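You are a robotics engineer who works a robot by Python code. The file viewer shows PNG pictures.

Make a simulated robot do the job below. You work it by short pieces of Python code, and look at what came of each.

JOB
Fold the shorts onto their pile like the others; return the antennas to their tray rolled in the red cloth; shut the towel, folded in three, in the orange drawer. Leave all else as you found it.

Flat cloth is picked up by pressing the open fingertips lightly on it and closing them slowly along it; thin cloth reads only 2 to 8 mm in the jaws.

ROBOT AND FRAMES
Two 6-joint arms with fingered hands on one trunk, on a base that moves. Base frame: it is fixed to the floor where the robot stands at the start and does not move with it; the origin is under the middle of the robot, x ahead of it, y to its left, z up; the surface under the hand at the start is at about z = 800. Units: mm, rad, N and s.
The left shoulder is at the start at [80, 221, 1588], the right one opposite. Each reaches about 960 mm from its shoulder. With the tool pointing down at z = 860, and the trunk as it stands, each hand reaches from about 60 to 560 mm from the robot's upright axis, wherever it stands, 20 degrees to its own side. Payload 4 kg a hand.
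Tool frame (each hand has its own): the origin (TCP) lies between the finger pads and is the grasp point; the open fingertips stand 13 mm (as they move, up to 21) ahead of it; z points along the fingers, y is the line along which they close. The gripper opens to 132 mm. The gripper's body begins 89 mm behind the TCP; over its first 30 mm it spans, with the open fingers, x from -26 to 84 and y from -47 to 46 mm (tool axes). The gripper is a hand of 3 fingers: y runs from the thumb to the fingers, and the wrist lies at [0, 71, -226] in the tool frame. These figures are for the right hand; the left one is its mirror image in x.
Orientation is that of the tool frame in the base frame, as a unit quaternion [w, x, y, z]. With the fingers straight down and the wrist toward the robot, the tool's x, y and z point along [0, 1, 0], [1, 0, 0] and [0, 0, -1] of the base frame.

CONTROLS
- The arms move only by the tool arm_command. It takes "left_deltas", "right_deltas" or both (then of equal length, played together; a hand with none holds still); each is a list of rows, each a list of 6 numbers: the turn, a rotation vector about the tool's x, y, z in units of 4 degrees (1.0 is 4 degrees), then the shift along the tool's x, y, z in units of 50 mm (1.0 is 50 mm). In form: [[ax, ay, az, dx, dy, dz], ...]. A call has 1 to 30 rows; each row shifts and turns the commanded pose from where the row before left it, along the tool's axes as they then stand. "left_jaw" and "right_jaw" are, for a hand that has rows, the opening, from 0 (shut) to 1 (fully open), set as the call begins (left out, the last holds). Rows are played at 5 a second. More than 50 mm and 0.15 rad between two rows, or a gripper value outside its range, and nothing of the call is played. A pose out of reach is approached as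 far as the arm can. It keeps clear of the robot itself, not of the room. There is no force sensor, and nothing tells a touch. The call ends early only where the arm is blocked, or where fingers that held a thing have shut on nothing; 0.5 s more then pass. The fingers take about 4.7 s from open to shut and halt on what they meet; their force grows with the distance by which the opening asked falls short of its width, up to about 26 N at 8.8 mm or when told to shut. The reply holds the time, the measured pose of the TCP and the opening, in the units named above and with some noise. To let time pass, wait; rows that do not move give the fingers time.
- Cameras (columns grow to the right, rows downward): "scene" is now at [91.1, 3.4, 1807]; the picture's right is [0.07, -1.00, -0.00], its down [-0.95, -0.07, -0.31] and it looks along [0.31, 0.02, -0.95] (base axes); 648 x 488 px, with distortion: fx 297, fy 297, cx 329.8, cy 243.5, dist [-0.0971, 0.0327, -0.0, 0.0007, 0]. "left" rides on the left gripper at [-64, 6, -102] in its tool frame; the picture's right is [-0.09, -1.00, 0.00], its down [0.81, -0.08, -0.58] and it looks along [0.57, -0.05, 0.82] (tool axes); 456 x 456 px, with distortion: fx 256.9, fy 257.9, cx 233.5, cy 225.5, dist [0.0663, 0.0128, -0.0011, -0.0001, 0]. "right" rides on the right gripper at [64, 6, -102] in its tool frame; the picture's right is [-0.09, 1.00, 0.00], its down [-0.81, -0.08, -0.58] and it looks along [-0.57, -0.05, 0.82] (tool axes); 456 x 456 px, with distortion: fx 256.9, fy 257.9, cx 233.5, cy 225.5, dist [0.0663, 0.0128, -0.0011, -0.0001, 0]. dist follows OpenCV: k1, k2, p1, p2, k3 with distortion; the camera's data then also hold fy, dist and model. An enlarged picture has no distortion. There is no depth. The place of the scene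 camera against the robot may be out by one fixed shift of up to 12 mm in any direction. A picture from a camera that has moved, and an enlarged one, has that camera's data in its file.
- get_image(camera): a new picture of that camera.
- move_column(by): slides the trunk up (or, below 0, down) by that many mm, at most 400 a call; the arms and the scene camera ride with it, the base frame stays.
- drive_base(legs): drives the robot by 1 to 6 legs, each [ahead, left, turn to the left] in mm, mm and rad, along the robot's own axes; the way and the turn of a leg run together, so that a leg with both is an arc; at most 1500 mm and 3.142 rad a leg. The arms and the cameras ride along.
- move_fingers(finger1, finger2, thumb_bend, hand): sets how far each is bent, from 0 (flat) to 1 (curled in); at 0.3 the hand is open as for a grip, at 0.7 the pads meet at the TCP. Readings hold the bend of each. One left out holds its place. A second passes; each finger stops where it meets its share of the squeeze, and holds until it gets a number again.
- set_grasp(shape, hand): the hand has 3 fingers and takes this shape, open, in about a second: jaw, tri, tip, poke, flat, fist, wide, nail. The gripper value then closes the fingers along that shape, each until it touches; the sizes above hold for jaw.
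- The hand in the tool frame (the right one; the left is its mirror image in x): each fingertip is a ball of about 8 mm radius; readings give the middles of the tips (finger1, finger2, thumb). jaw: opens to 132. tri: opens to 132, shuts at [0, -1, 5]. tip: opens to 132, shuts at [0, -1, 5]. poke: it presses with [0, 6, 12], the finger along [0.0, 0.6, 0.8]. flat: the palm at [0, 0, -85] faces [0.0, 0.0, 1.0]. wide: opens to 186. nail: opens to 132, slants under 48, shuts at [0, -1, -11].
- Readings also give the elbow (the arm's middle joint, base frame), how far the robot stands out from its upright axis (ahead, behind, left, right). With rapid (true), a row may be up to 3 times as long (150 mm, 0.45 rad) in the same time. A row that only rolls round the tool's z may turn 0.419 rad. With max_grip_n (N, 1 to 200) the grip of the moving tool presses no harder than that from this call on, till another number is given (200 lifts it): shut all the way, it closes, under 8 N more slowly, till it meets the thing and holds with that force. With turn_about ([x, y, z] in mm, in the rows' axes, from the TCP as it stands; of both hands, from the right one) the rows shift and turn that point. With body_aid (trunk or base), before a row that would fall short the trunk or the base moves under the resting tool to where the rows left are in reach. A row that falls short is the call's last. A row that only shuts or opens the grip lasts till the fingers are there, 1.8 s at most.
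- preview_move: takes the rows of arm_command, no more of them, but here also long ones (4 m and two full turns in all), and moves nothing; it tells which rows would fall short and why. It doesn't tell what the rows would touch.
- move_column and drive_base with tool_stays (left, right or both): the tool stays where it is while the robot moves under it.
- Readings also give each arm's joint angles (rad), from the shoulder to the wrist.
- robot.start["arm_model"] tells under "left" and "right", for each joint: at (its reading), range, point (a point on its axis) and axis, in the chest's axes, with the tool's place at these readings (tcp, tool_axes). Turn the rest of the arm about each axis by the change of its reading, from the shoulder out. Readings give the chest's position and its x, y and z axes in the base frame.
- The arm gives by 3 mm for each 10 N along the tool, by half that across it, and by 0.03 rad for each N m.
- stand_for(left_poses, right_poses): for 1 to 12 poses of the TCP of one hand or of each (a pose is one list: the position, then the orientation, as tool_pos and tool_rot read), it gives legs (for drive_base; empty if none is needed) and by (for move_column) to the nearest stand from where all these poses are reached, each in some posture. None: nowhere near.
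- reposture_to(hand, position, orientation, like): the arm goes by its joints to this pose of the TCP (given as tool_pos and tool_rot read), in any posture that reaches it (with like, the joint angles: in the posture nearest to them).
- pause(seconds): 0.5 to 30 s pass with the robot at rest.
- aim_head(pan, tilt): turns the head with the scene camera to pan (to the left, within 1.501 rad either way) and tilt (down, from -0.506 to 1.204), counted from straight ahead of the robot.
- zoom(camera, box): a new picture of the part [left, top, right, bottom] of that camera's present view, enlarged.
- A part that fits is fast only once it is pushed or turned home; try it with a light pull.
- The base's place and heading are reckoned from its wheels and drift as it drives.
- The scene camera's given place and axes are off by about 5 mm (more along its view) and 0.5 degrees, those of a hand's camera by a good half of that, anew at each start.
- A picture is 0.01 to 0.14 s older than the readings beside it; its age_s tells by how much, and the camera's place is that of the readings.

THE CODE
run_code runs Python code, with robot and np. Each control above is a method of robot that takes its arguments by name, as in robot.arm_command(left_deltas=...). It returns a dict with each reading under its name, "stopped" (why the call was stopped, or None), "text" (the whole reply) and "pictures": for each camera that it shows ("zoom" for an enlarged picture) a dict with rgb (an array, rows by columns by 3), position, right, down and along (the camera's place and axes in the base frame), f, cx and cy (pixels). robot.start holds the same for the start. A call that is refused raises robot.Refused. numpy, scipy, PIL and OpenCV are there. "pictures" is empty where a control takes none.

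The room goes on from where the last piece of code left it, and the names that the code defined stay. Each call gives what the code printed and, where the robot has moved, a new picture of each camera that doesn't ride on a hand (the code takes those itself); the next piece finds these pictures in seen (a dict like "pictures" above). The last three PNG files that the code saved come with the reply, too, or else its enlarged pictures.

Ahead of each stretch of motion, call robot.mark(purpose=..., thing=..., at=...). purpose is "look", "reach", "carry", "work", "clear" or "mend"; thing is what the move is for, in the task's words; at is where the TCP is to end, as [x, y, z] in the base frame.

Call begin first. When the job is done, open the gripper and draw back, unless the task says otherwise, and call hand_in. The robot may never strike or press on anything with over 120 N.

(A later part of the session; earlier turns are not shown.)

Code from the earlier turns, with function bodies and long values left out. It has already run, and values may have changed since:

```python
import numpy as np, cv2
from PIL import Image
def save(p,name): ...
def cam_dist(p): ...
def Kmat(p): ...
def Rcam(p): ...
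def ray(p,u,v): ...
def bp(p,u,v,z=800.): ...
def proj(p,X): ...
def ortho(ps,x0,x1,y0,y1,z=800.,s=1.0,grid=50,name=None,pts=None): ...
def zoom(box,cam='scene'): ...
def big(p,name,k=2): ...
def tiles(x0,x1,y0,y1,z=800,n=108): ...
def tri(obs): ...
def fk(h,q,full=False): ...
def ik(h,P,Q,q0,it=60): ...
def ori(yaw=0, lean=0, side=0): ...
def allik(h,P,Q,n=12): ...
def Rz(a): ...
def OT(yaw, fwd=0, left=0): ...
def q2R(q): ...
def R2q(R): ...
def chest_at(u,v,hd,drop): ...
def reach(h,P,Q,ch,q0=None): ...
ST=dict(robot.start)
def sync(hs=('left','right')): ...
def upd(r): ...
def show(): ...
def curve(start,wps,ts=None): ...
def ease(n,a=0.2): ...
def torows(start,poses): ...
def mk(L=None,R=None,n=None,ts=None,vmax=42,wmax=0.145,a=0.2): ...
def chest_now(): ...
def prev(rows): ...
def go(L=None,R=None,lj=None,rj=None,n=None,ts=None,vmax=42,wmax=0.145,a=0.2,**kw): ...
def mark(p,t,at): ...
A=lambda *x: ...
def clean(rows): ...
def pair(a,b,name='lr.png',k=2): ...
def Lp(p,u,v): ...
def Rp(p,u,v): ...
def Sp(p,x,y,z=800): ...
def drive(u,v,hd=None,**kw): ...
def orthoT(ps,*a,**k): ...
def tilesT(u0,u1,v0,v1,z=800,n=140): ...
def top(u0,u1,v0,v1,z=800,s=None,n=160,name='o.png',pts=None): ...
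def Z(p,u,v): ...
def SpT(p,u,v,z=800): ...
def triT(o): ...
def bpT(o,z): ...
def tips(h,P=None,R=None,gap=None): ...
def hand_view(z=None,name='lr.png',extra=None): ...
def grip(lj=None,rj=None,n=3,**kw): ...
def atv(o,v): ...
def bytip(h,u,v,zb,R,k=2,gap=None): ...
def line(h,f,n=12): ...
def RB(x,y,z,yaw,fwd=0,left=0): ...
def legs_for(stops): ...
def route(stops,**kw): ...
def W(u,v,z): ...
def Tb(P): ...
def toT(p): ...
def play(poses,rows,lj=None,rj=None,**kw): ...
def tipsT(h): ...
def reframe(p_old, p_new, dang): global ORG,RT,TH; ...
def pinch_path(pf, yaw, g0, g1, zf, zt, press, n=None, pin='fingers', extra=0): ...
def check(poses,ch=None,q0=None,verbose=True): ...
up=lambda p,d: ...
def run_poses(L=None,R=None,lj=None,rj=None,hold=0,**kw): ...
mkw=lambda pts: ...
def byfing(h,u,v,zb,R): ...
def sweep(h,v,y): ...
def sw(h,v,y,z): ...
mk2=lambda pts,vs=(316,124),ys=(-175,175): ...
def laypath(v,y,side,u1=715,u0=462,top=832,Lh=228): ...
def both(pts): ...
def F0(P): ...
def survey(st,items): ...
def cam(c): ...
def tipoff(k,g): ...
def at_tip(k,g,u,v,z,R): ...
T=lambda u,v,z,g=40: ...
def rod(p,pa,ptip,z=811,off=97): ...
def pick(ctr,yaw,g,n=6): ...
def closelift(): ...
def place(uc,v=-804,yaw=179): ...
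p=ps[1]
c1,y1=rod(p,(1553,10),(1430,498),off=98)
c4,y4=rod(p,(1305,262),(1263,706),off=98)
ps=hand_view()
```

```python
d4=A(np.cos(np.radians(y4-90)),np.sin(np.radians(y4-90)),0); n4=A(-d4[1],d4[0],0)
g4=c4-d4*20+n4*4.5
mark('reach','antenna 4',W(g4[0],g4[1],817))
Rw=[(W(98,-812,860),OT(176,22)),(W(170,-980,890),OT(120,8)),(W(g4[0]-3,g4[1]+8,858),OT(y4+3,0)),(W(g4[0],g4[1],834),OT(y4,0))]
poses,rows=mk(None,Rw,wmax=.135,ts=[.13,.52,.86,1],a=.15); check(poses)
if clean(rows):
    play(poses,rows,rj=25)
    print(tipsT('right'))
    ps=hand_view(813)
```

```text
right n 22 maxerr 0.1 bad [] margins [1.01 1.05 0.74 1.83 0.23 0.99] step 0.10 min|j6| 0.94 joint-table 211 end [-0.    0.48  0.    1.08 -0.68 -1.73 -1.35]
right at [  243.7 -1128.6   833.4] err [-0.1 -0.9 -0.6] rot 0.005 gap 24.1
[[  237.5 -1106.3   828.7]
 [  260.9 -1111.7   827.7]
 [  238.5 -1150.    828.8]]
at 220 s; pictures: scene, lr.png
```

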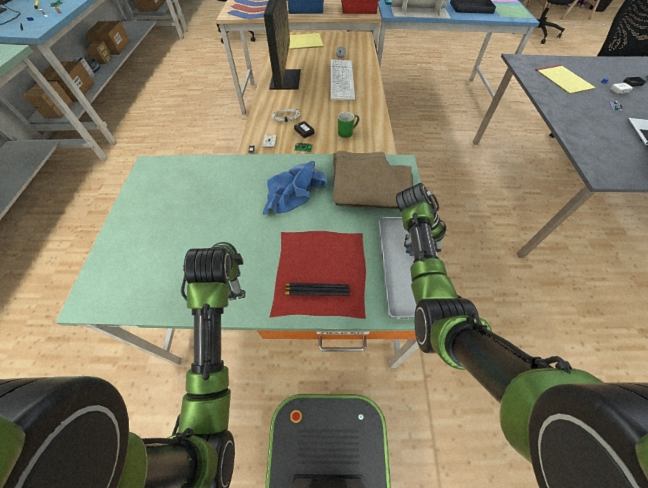

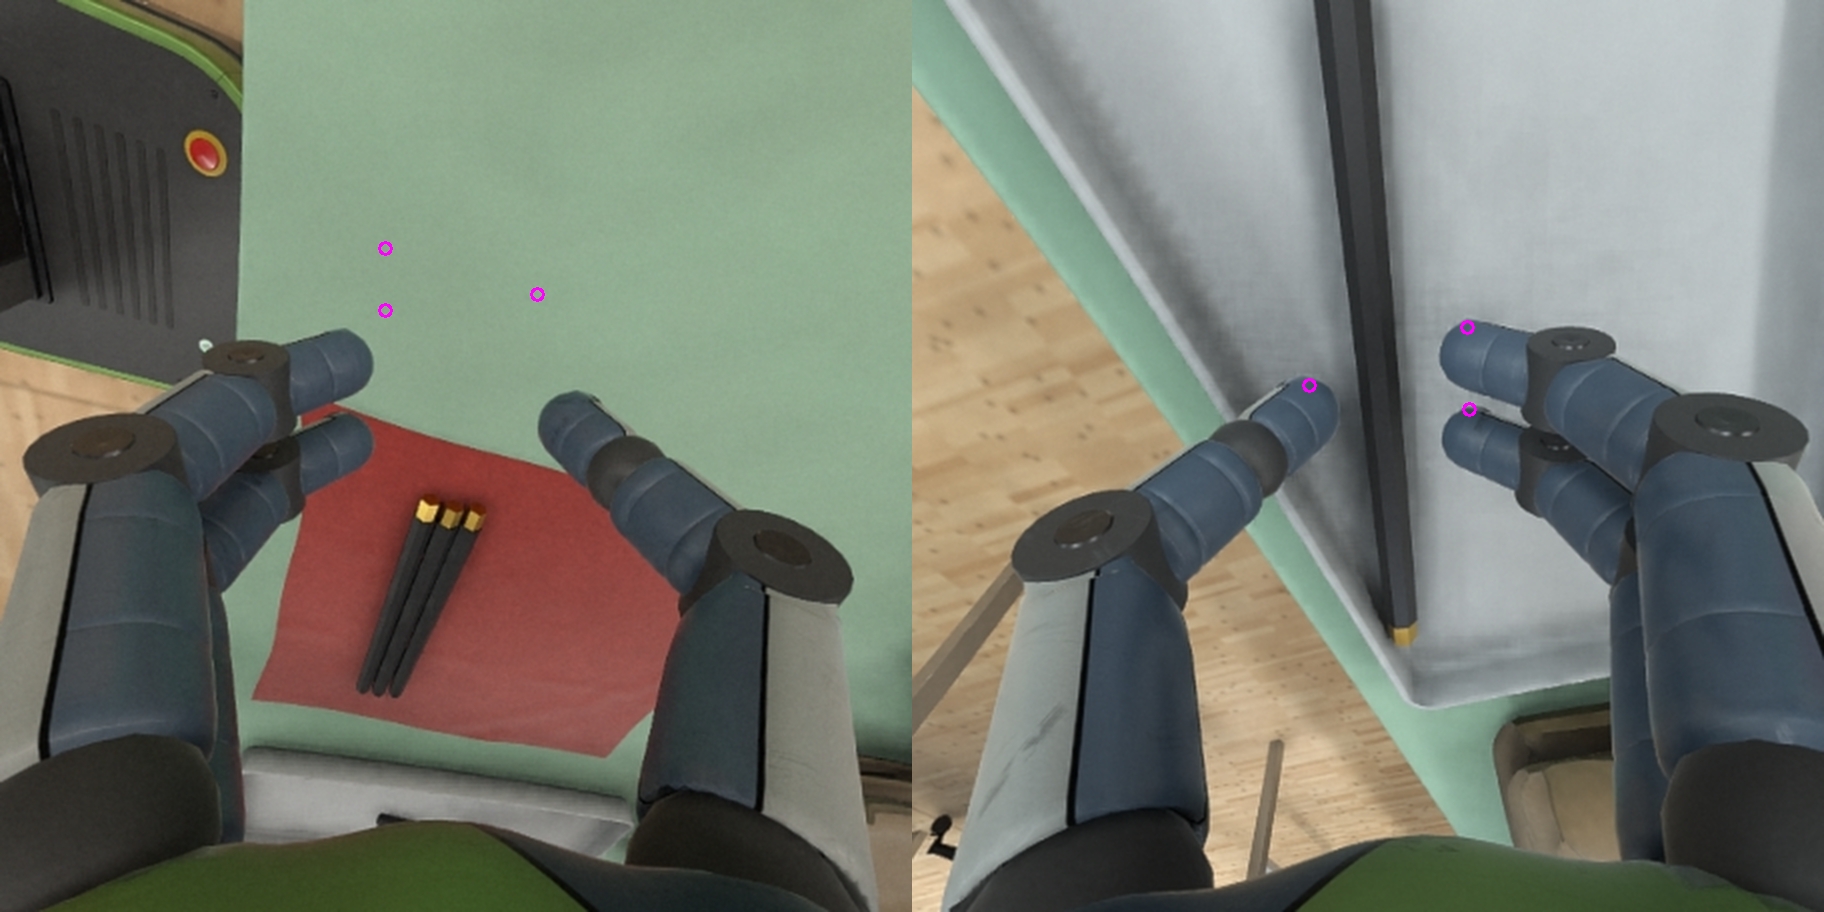

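```python
g4b=g4+n4*1.8
go(None,[(W(g4b[0],g4b[1],817.3),OT(y4))],n=3)
print(tipsT('right').round(0).tolist())
closelift()
ps=hand_view()
```

```text
right at [  243.9 -1126.9   818.5] err [-0.4 -0.8  1.2] rot 0.006 gap 24.6
[[238.0, -1104.0, 814.0], [261.0, -1110.0, 813.0], [239.0, -1148.0, 814.0]]
right at [  244.3 -1127.3   818.3] err [-0.  -1.2  0.7] rot 0.005 gap 7.0
right at [  244.2 -1127.1   846.7] err [-0.  -1.  -0.6] rot 0.005 gap 6.7
at 224 s; pictures: scene, lr.png
```

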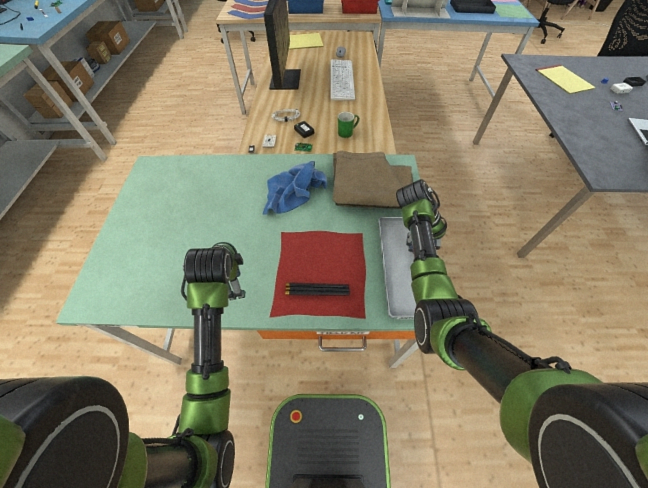

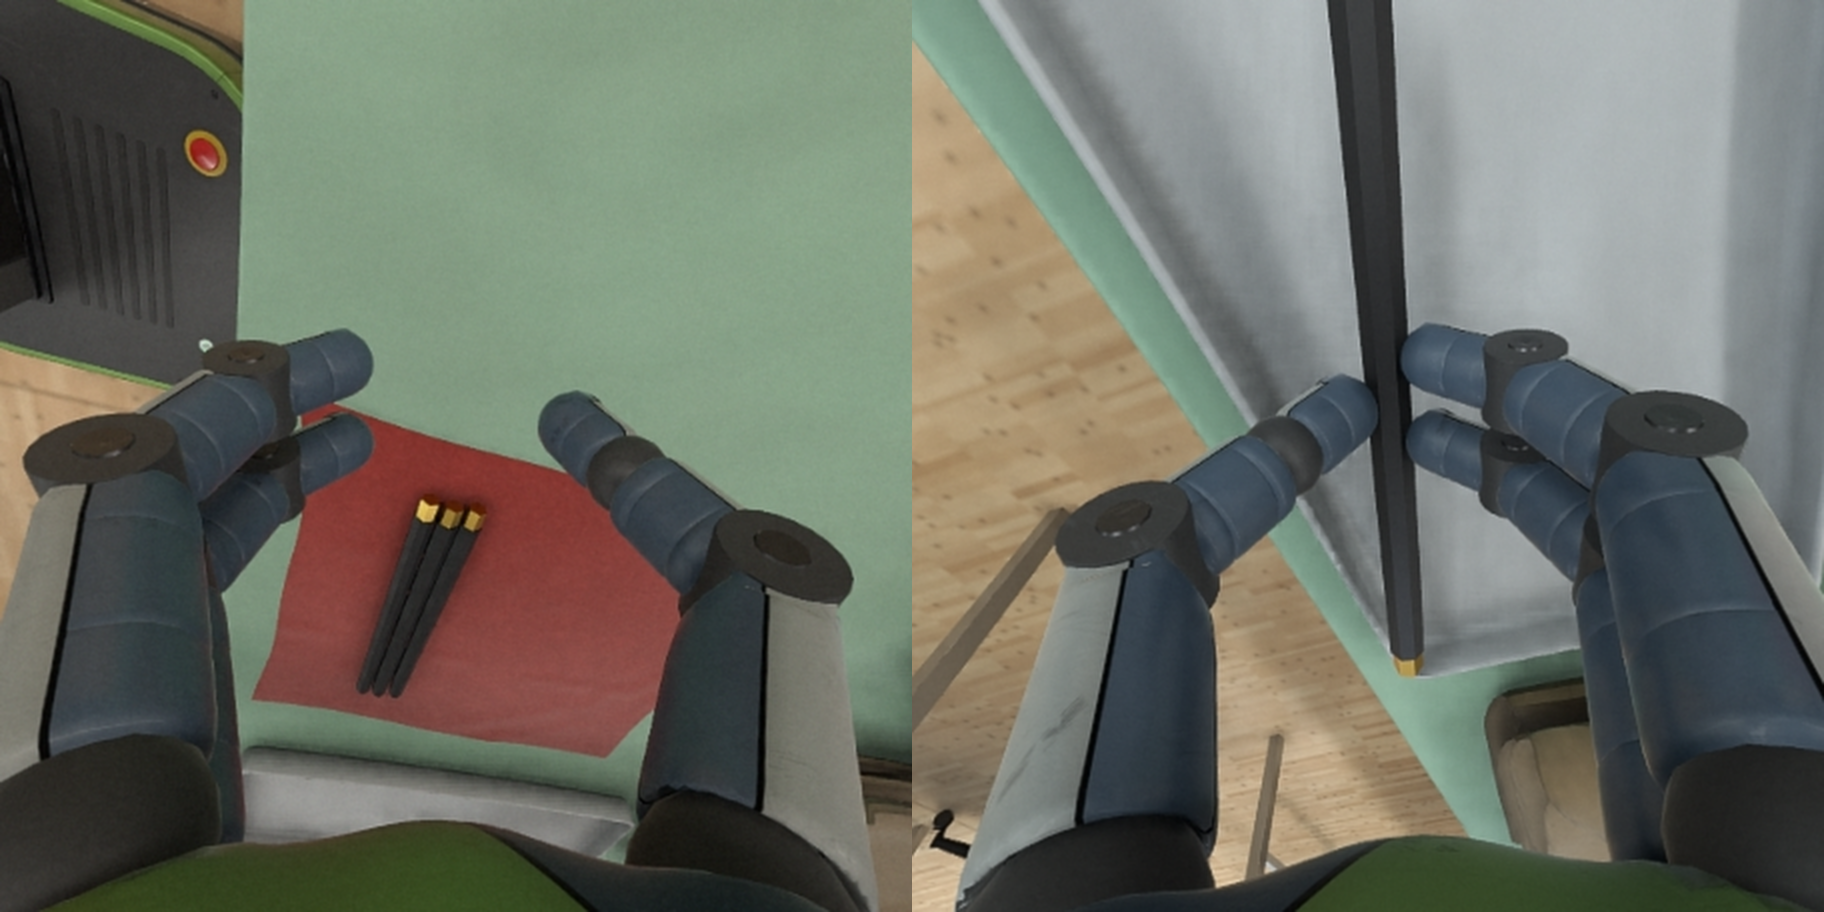

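```python
p=ps[1]
P,R=np.array(ST['right_tool_pos']),q2R(ST['right_tool_rot'])
def tl(px,x=None,z=None):
    o=Rp(p,*px); d=R.T@ray(p,o[1],o[2]); c=R.T@(p['position']-P)
    k=(x-c[0])/d[0] if x is not None else (z-c[2])/d[2]
    return (c+d*k).round(1)
print('tip at x=-118',tl((1408,672),x=-118))
for z in(6,9,12,15):
    print(z,tl((1328,3),z=z),tl((1391,3),z=z),tl((1358,280),z=z),tl((1405,280),z=z))
print(ST['right_fingertips'])
z=zoom([170,130,310,350],'right'); big(z,'a.png',1.5)
r=upd(robot.get_image(camera='right')); print(r.get('right_finger_gap'))
```

```text
tip at x=-118 [-118.    -3.3    9.4]
6 [71.9 -4.5  6. ] [71.   5.3  6. ] [30.1 -4.8  6. ] [29.2  5.   6. ]
9 [72.1 -4.7  9. ] [71.2  5.4  9. ] [29.3 -5.   9. ] [28.3  5.   9. ]
12 [72.4 -4.9 12. ] [71.4  5.5 12. ] [28.4 -5.2 12. ] [27.4  5.1 12. ]
15 [72.6 -5.1 15. ] [71.7  5.5 15. ] [27.5 -5.4 15. ] [26.5  5.2 15. ]
[[11.6, 11.0, 4.7], [-11.2, 10.9, 4.8], [0.2, -12.0, 3.9]]
None
at 224 s; pictures: a.png
```

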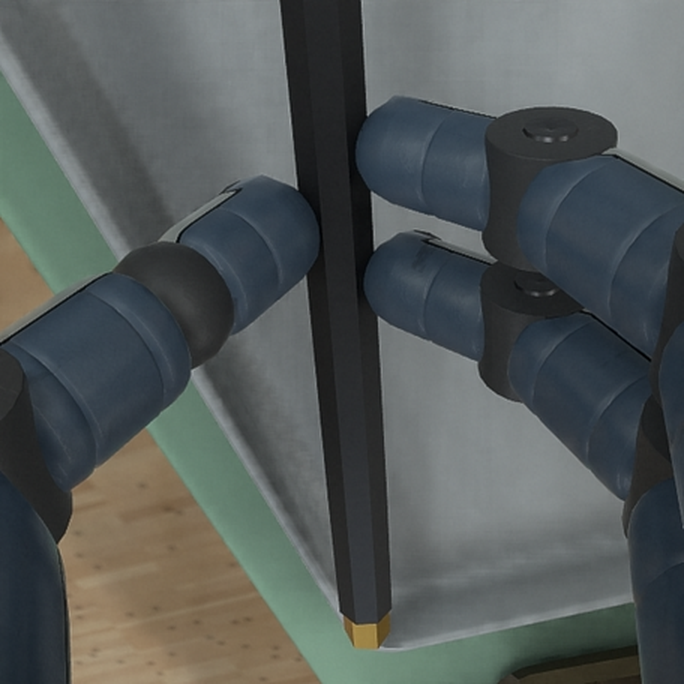

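```python
mark('carry','antenna 4 onto the red cloth',W(90,-821,823))
place(92.5,v=-821)
ps=hand_view()
t=top(0,450,-1220,-620,z=805,name='o.png')
```

```text
right n 22 maxerr 0.1 bad [] margins [1.01 0.99 0.67 1.81 0.24 1.08] step 0.08 min|j6| 0.93 joint-table 209 end [-0.85 -0.16  0.    1.7  -1.06 -0.93 -1.87]
right at [  89.4 -821.4  823. ] err [ 0.2 -0.4 -0.8] rot 0.002 gap 8.1
right at [  89.2 -822.2  823.6] err [ 0.1 -1.2 -1.4] rot 0.003 gap 19.9
at 231 s; pictures: scene, lr.png, o.png
```

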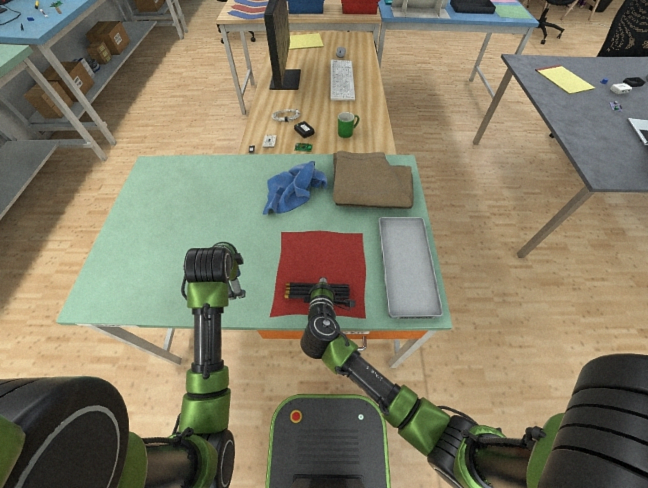

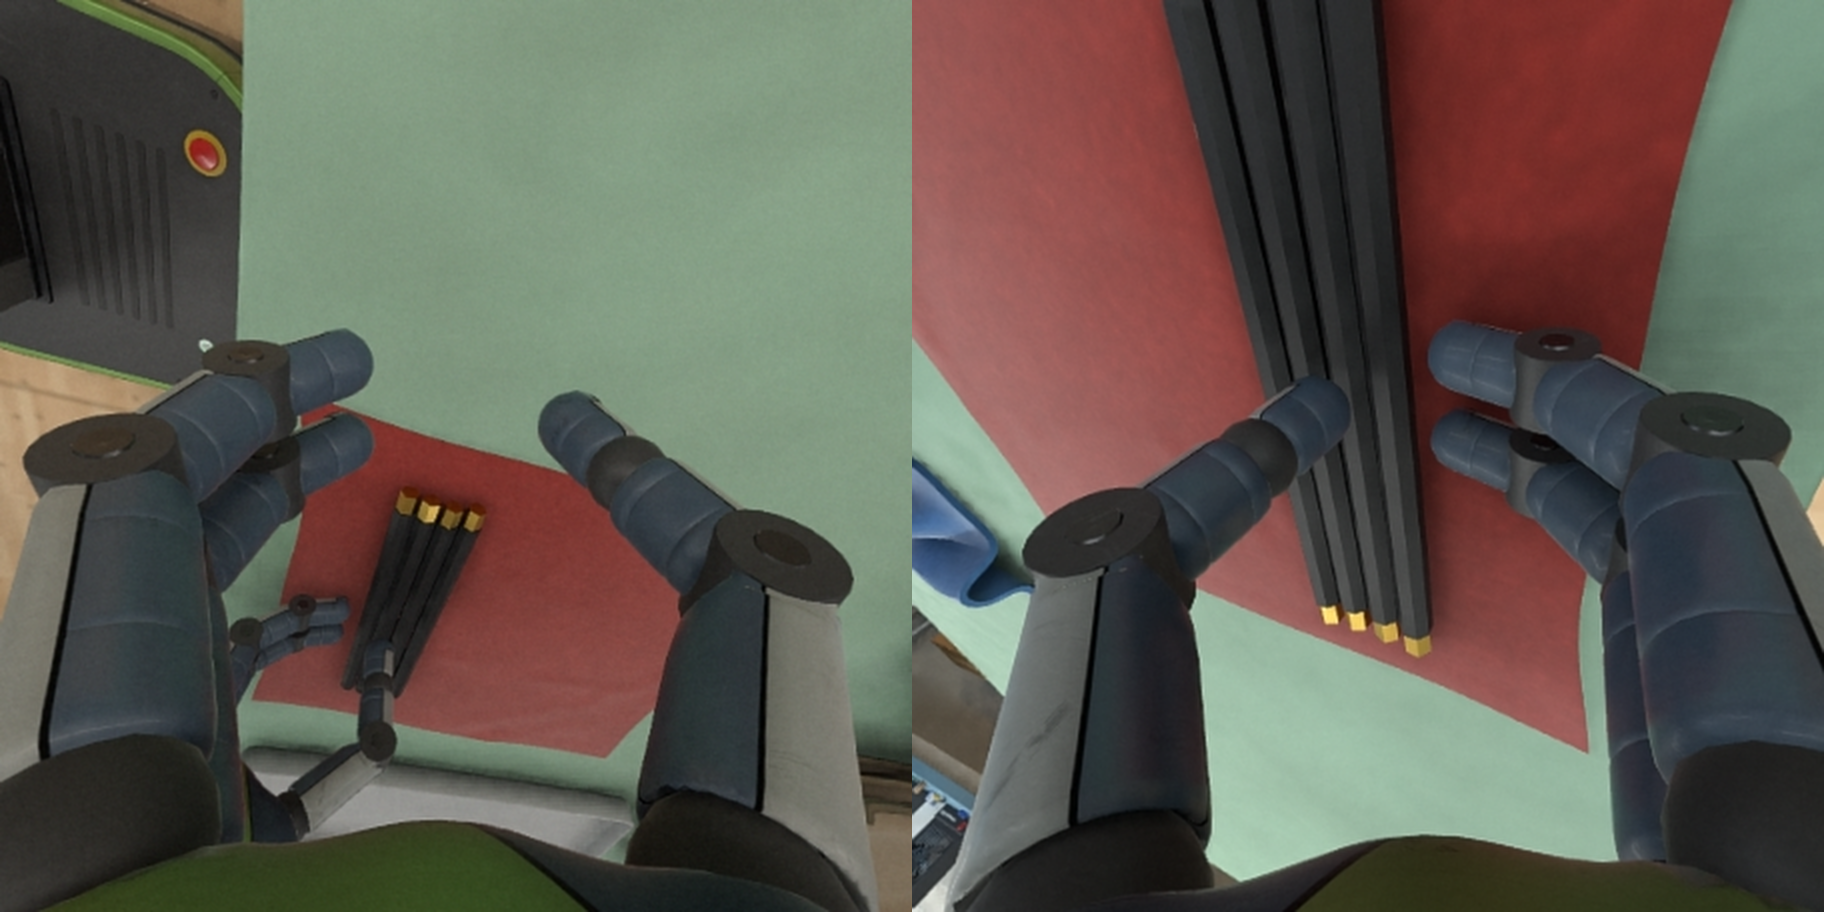

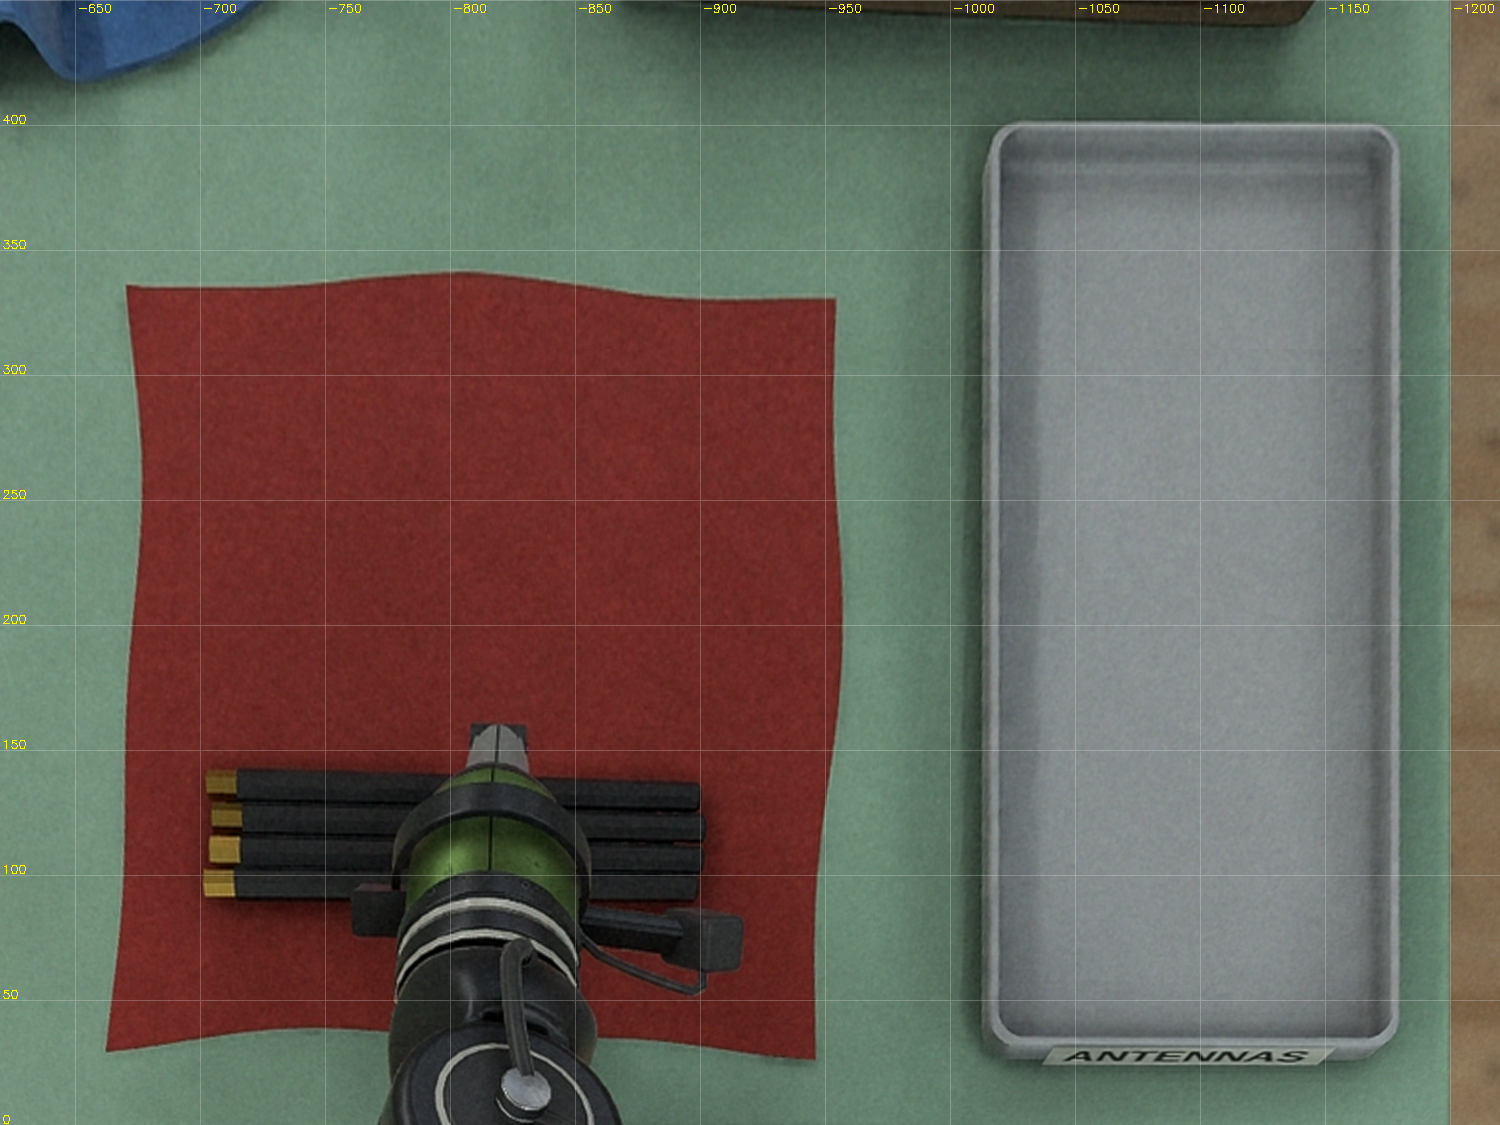

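```python
VL,VR=-716,-898
ZT=801.4
pl=pinch_path((74,VL),-178,31,3,ZT,ZT+1.5,2.5,pin='thumb'); pr=pinch_path((71,VR),178,31,3,ZT,ZT+1.5,2.5,pin='thumb')
print(Tb(pl[0][0]),Tb(pl[-1][0]),len(pl))
Lw=[(W(62,-680,880),OT(-174)),up(pl[0],22)]
Rw=[(W(72,-845,858),OT(179,14)),up(pr[0],22)]
poses,rows=mk(Lw,Rw,vmax=30,wmax=.1); q=check(poses)
# the fold that follows
fl=[pl[0],pl[-1],(W(80,VL,835),OT(-178,8)),(W(105,VL,828),OT(-178,15)),(W(160,VL,828),OT(-178,15))]
fr=[pr[0],pr[-1],(W(80,VR,835),OT(178,8)),(W(105,VR,828),OT(178,15)),(W(160,VR,828),OT(178,15))]
check({'left':fl,'right':fr},q0=q)
print(clean(rows))
```

```text
[  49.47461189 -716.85644542  812.14457465] [  63.409737   -716.36982013  812.1362498 ] 6
left n 7 maxerr 0.0 bad [] margins [1.5  0.88 0.42 2.57 0.72 0.04] step 0.08 min|j6| 1.07 joint-table 260 end [-0.37 -0.27  0.    1.99 -0.29 -1.07 -2.69]
right n 7 maxerr 0.0 bad [] margins [1.03 0.95 0.63 1.89 0.86 0.52] step 0.14 min|j6| 0.95 joint-table 224 end [-0.57 -0.2   0.    1.93 -0.42 -1.15 -2.48]
arm-arm 171
left n 5 maxerr 0.1 bad [] margins [1.5  0.88 0.61 2.4  1.   0.32] step 0.16 min|j6| 0.75 joint-table 228 end [-0.3  -0.13  0.    1.77 -0.4  -0.75 -2.64]
right n 5 maxerr 0.0 bad [] margins [1.3  0.95 0.68 2.23 0.91 0.54] step 0.14 min|j6| 0.83 joint-table 228 end [-0.48 -0.06  0.    1.7  -0.57 -0.83 -2.42]
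arm-arm 175
True
at 231 s; pictures: scene
```

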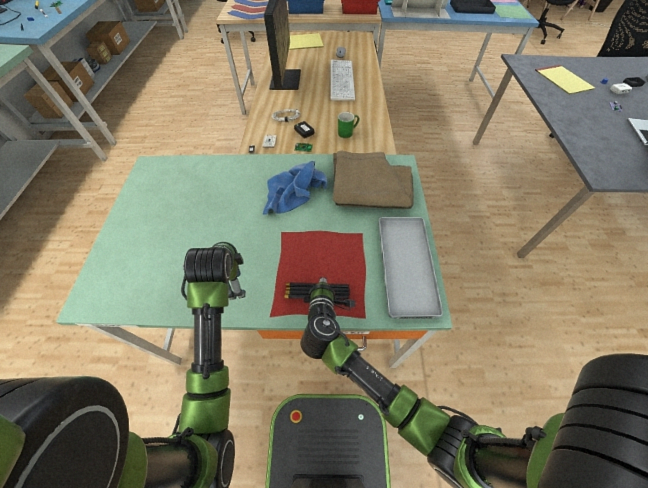

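```python
mark('reach','near edge of the red cloth',pr[0][0])
play(poses,rows,lj=31,rj=31,max_grip_n=200)
print(tipsT('left'),tipsT('right'))
ps=hand_view(803)
```

```text
left at [  49.4 -717.9  833.6] err [-0.  -1.  -0.5] rot 0.003 gap 30.8
right at [  46.4 -897.7  833.4] err [-0.1 -0.6 -0.7] rot 0.006 gap 31.4
[[  25.8 -706.6  828.7]
 [  28.  -731.   828.4]
 [  74.2 -716.8  829.8]] [[  23.1 -908.6  828.3]
 [  24.2 -885.   828.4]
 [  71.4 -898.2  829.6]]
at 233 s; pictures: scene, lr.png
```

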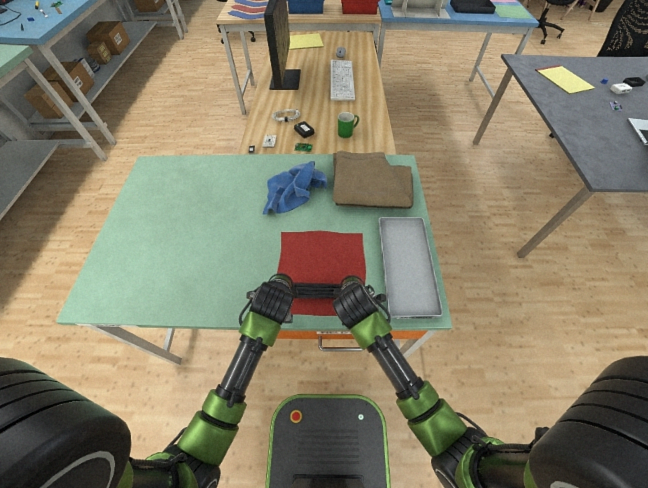

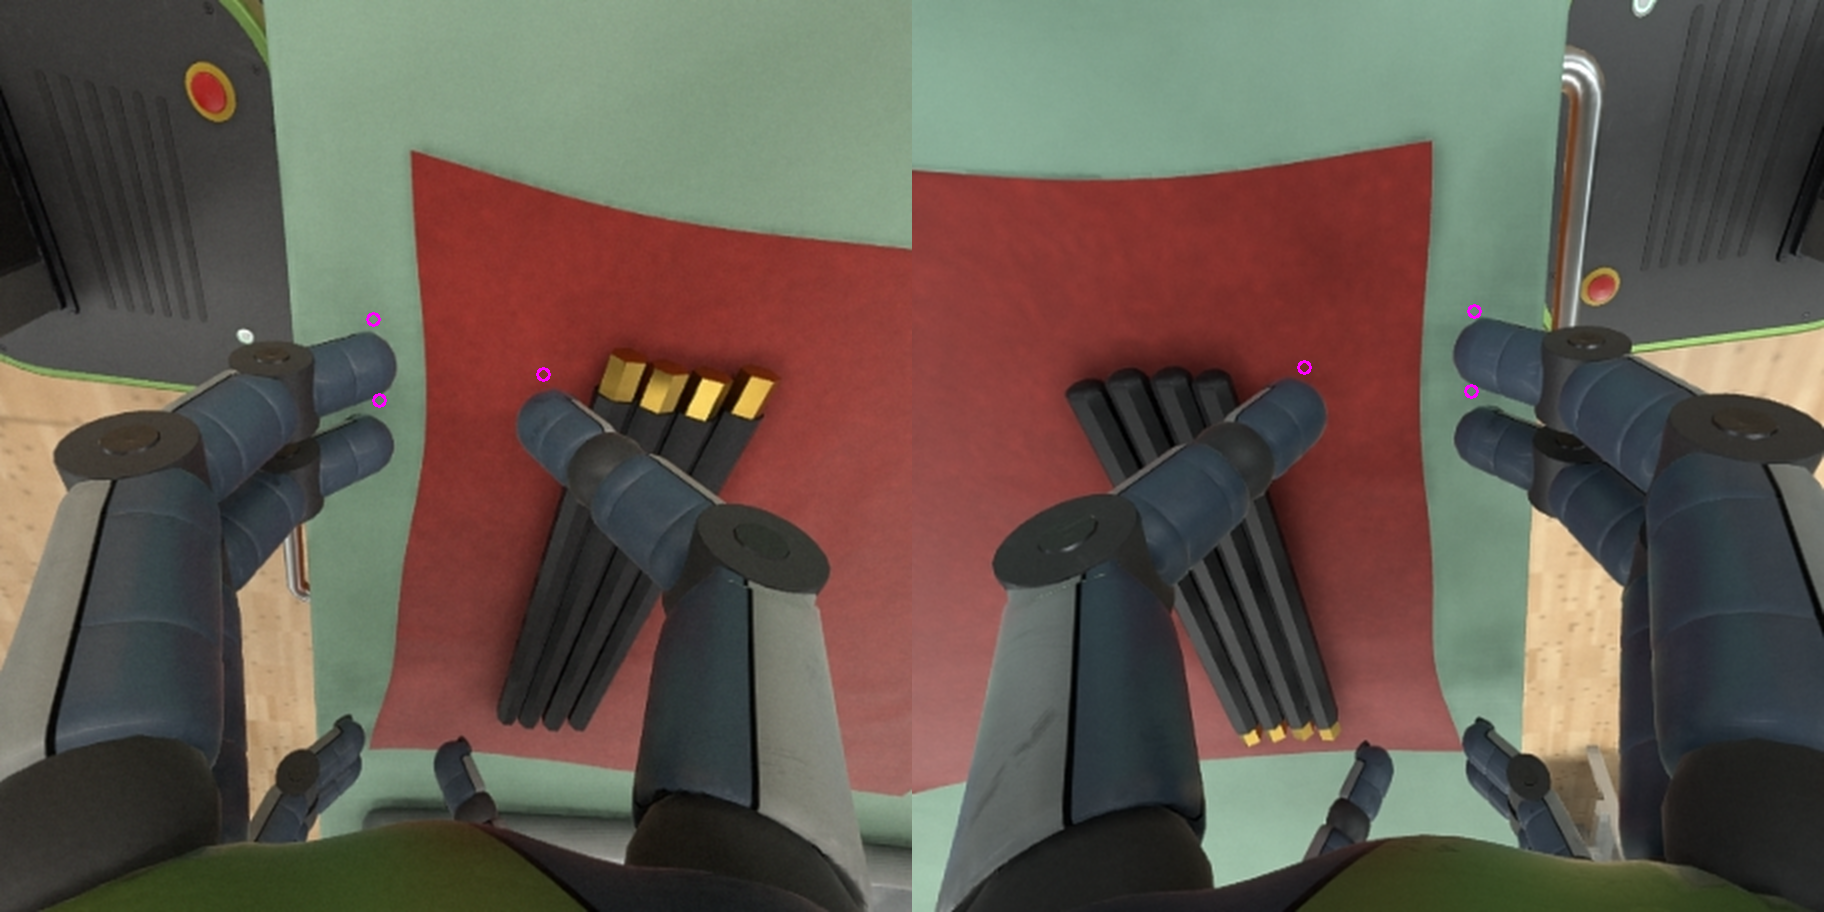

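```python
eL=bpT(Lp(ps[0],425,365),802); eR=bpT(Rp(ps[1],1421,358),802); print(eL,eR,bpT(Lp(ps[0],597,395),807),bpT(Rp(ps[1],1237,390),807))
uL=min(76.5,eL[0]+37); uR=min(75,eR[0]+37)
pl=pinch_path((uL,VL),-178,31,0,ZT,ZT+1.5,2.5,pin='thumb'); pr=pinch_path((uR,VR),178,31,0,ZT,ZT+1.5,2.5,pin='thumb')
go([pl[0]],[pr[0]],n=4)
print(tipsT('left'),tipsT('right'))
run_poses(pl[1:],pr[1:],lj=0,rj=0,hold=2)
print(tipsT('left'),tipsT('right'))
ps=hand_view()
```

```text
[  40.5 -718.4  802. ] [  38.1 -896.8  802. ] [  89.8 -719.4  807. ] [  90.9 -895.5  807. ]
left at [  51.7 -718.3  814.4] err [-0.3 -1.4  2.3] rot 0.001 gap 31.4
right at [  50.3 -897.8  814.3] err [-0.2 -0.6  2.2] rot 0.009 gap 31.9
[[  28.1 -707.   809.5]
 [  30.3 -731.4  809.2]
 [  76.5 -717.2  810.6]] [[  26.7 -908.6  808.6]
 [  28.1 -885.   809.2]
 [  73.7 -898.6  810.5]]
left at [  67.  -718.3  815.2] err [-0.4 -2.   3.1] rot 0.004 gap 0.0
right at [  66.  -897.8  815.2] err [ 0.1 -0.1  3.1] rot 0.005 gap 0.0
[[  62.1 -707.   808.4]
 [  62.9 -730.3  809.3]
 [  74.9 -717.5  810.8]] [[  60.4 -909.2  808.8]
 [  61.5 -885.7  808.9]
 [  70.7 -898.1  810.9]]
at 237 s; pictures: scene, lr.png
```

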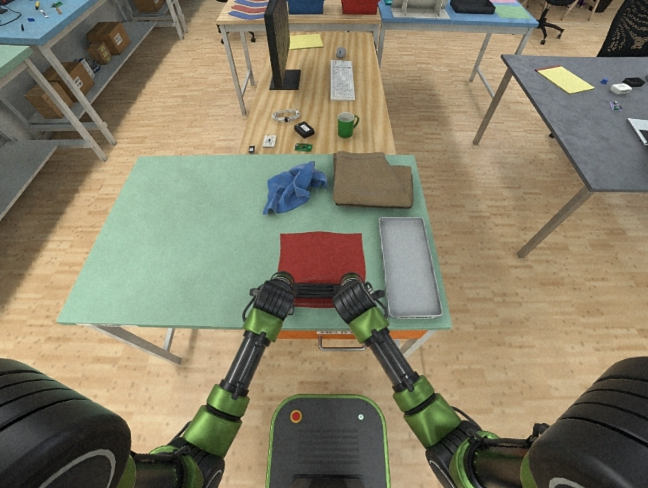

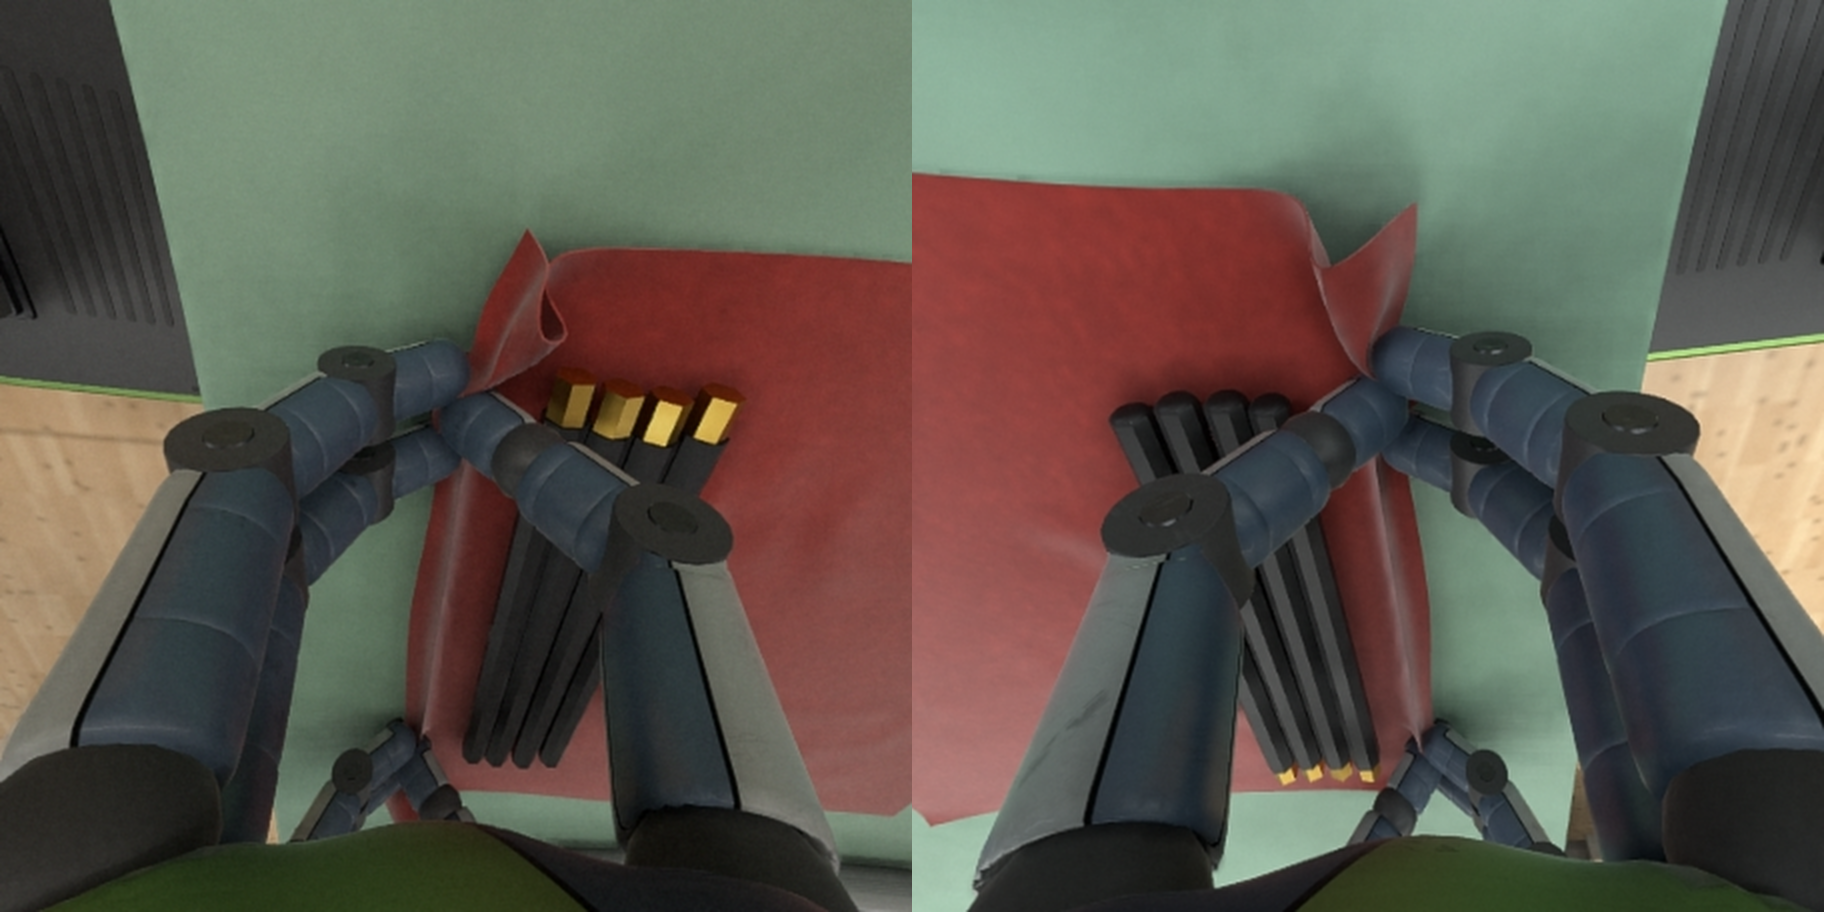

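```python
mark('work','red cloth: fold the near edge over the antennas',W(128,VR,838))
def both(path,**kw):
    L=[(W(u,VL,z),OT(-178,f)) for u,z,f in path]; R=[(W(u-1,VR,z),OT(178,f)) for u,z,f in path]
    poses,rows=mk(L,R,**{k:kw.pop(k) for k in list(kw) if k in('n','ts','vmax','wmax','a')}); check(poses)
    if clean(rows): return play(poses,rows,**kw)
both([(74,830,0),(98,845,0),(128,842,0)],vmax=11,lj=0,rj=0)
ps=hand_view()
```

```text
left n 9 maxerr 0.1 bad [] margins [1.53 0.92 0.64 2.57 0.9  0.21] step 0.04 min|j6| 1.01 joint-table 241 end [-0.28 -0.06  0.    1.82 -0.23 -1.1  -2.79]
right n 9 maxerr 0.1 bad [] margins [1.33 1.   0.71 2.45 0.84 0.39] step 0.04 min|j6| 1.08 joint-table 241 end [-0.45 -0.    0.    1.75 -0.33 -1.14 -2.61]
arm-arm 176
left at [ 127.9 -717.6  842.2] err [-0.1 -1.6  0.2] rot 0.005 gap 0.0
right at [ 127.7 -898.4  841.4] err [ 0.7 -0.4 -0.6] rot 0.004 gap 0.0
at 239 s; pictures: scene, lr.png
```

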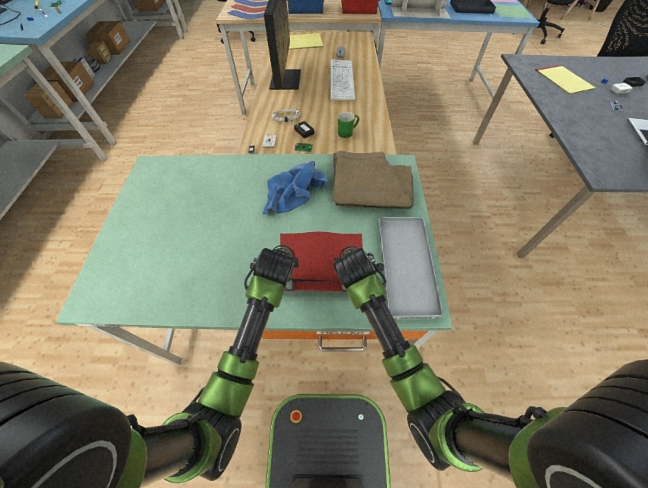

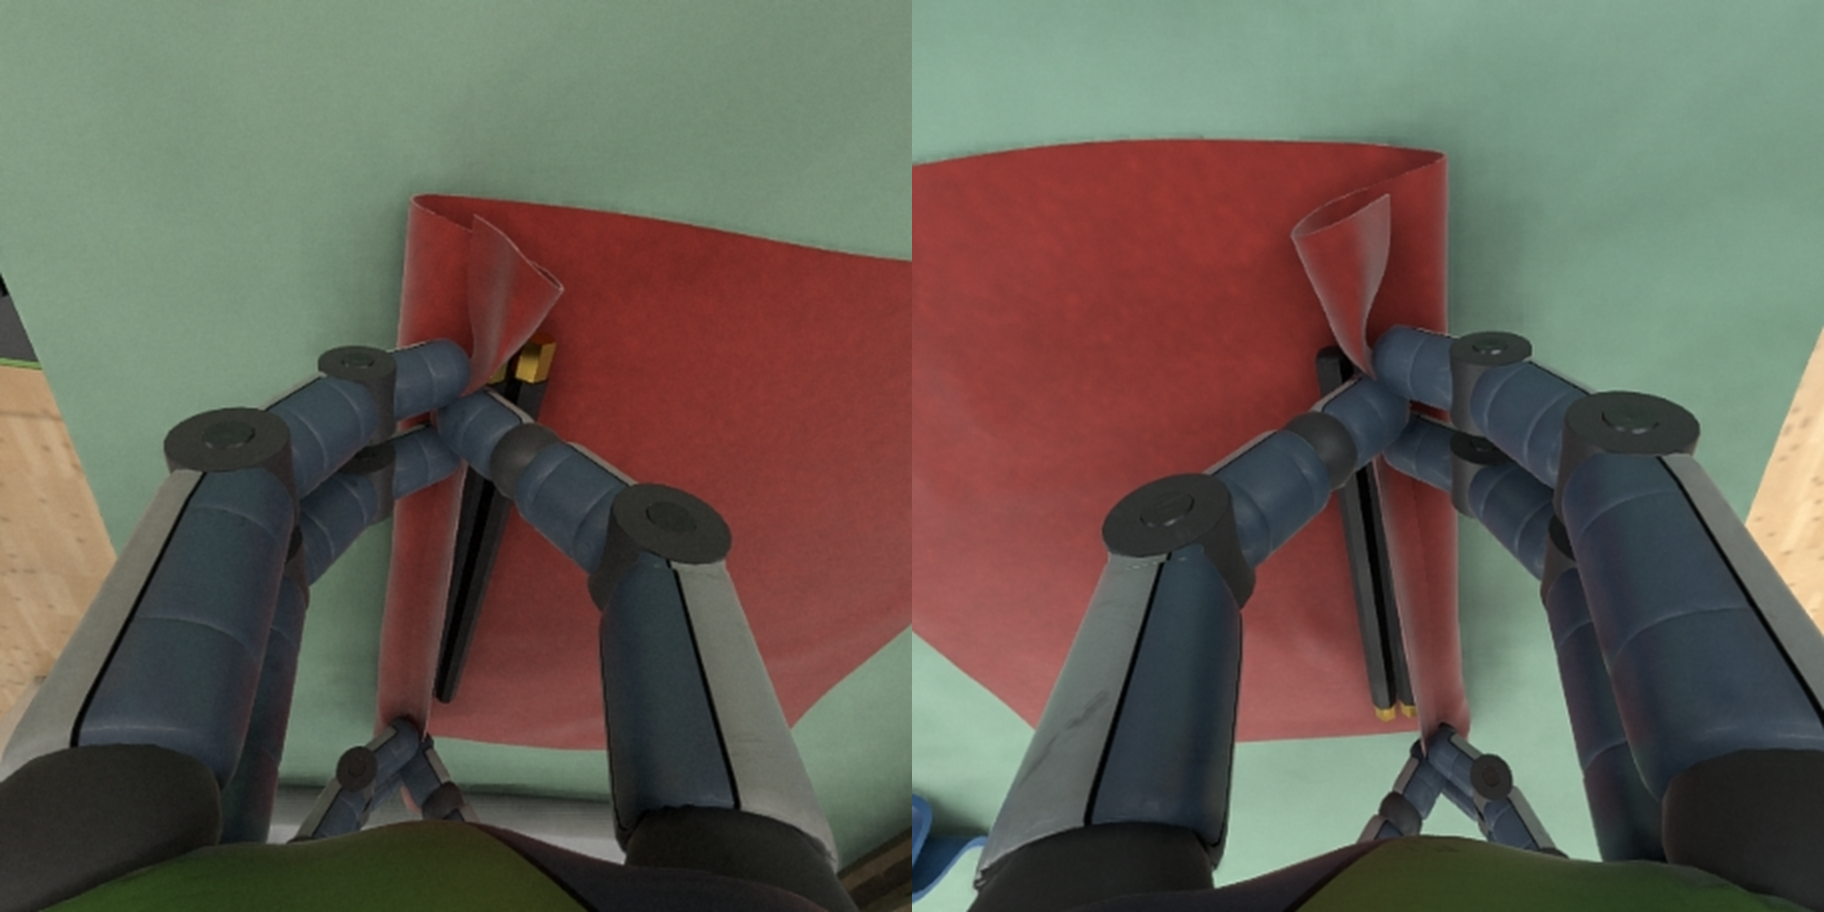

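```python
print('far rod L',bpT(Lp(ps[0],538,362),808),bpT(Lp(ps[0],497,372),808),'R',bpT(Rp(ps[1],1329,356),808))
print('fold L',bpT(Lp(ps[0],400,330),812),'R',bpT(Rp(ps[1],1447,300),812))
zl=zoom([170,80,310,260],'left'); zr=zoom([160,60,300,240],'right')
zl2=zoom([160,240,280,400],'left'); zr2=zoom([190,240,310,400],'right')
def side(ims,name,h=800):
    o=[cv2.resize(np.ascontiguousarray(i['rgb']),(int(i['rgb'].shape[1]*h/i['rgb'].shape[0]),h),interpolation=cv2.INTER_CUBIC) for i in ims]; Image.fromarray(np.hstack(o)).save(name)
side([zl,zr],'a.png'); side([zl2,zr2],'b.png')
t=top(0,400,-1000,-620,z=802,name='o.png',s=2.5)
```

```text
far rod L [ 150.9 -714.8  808. ] [ 139.7 -719.3  808. ] R [ 145.2 -900.3  808. ]
fold L [ 111.3 -708.4  812. ] R [ 111.1 -913.4  812. ]
at 239 s; pictures: a.png, b.png, o.png
```

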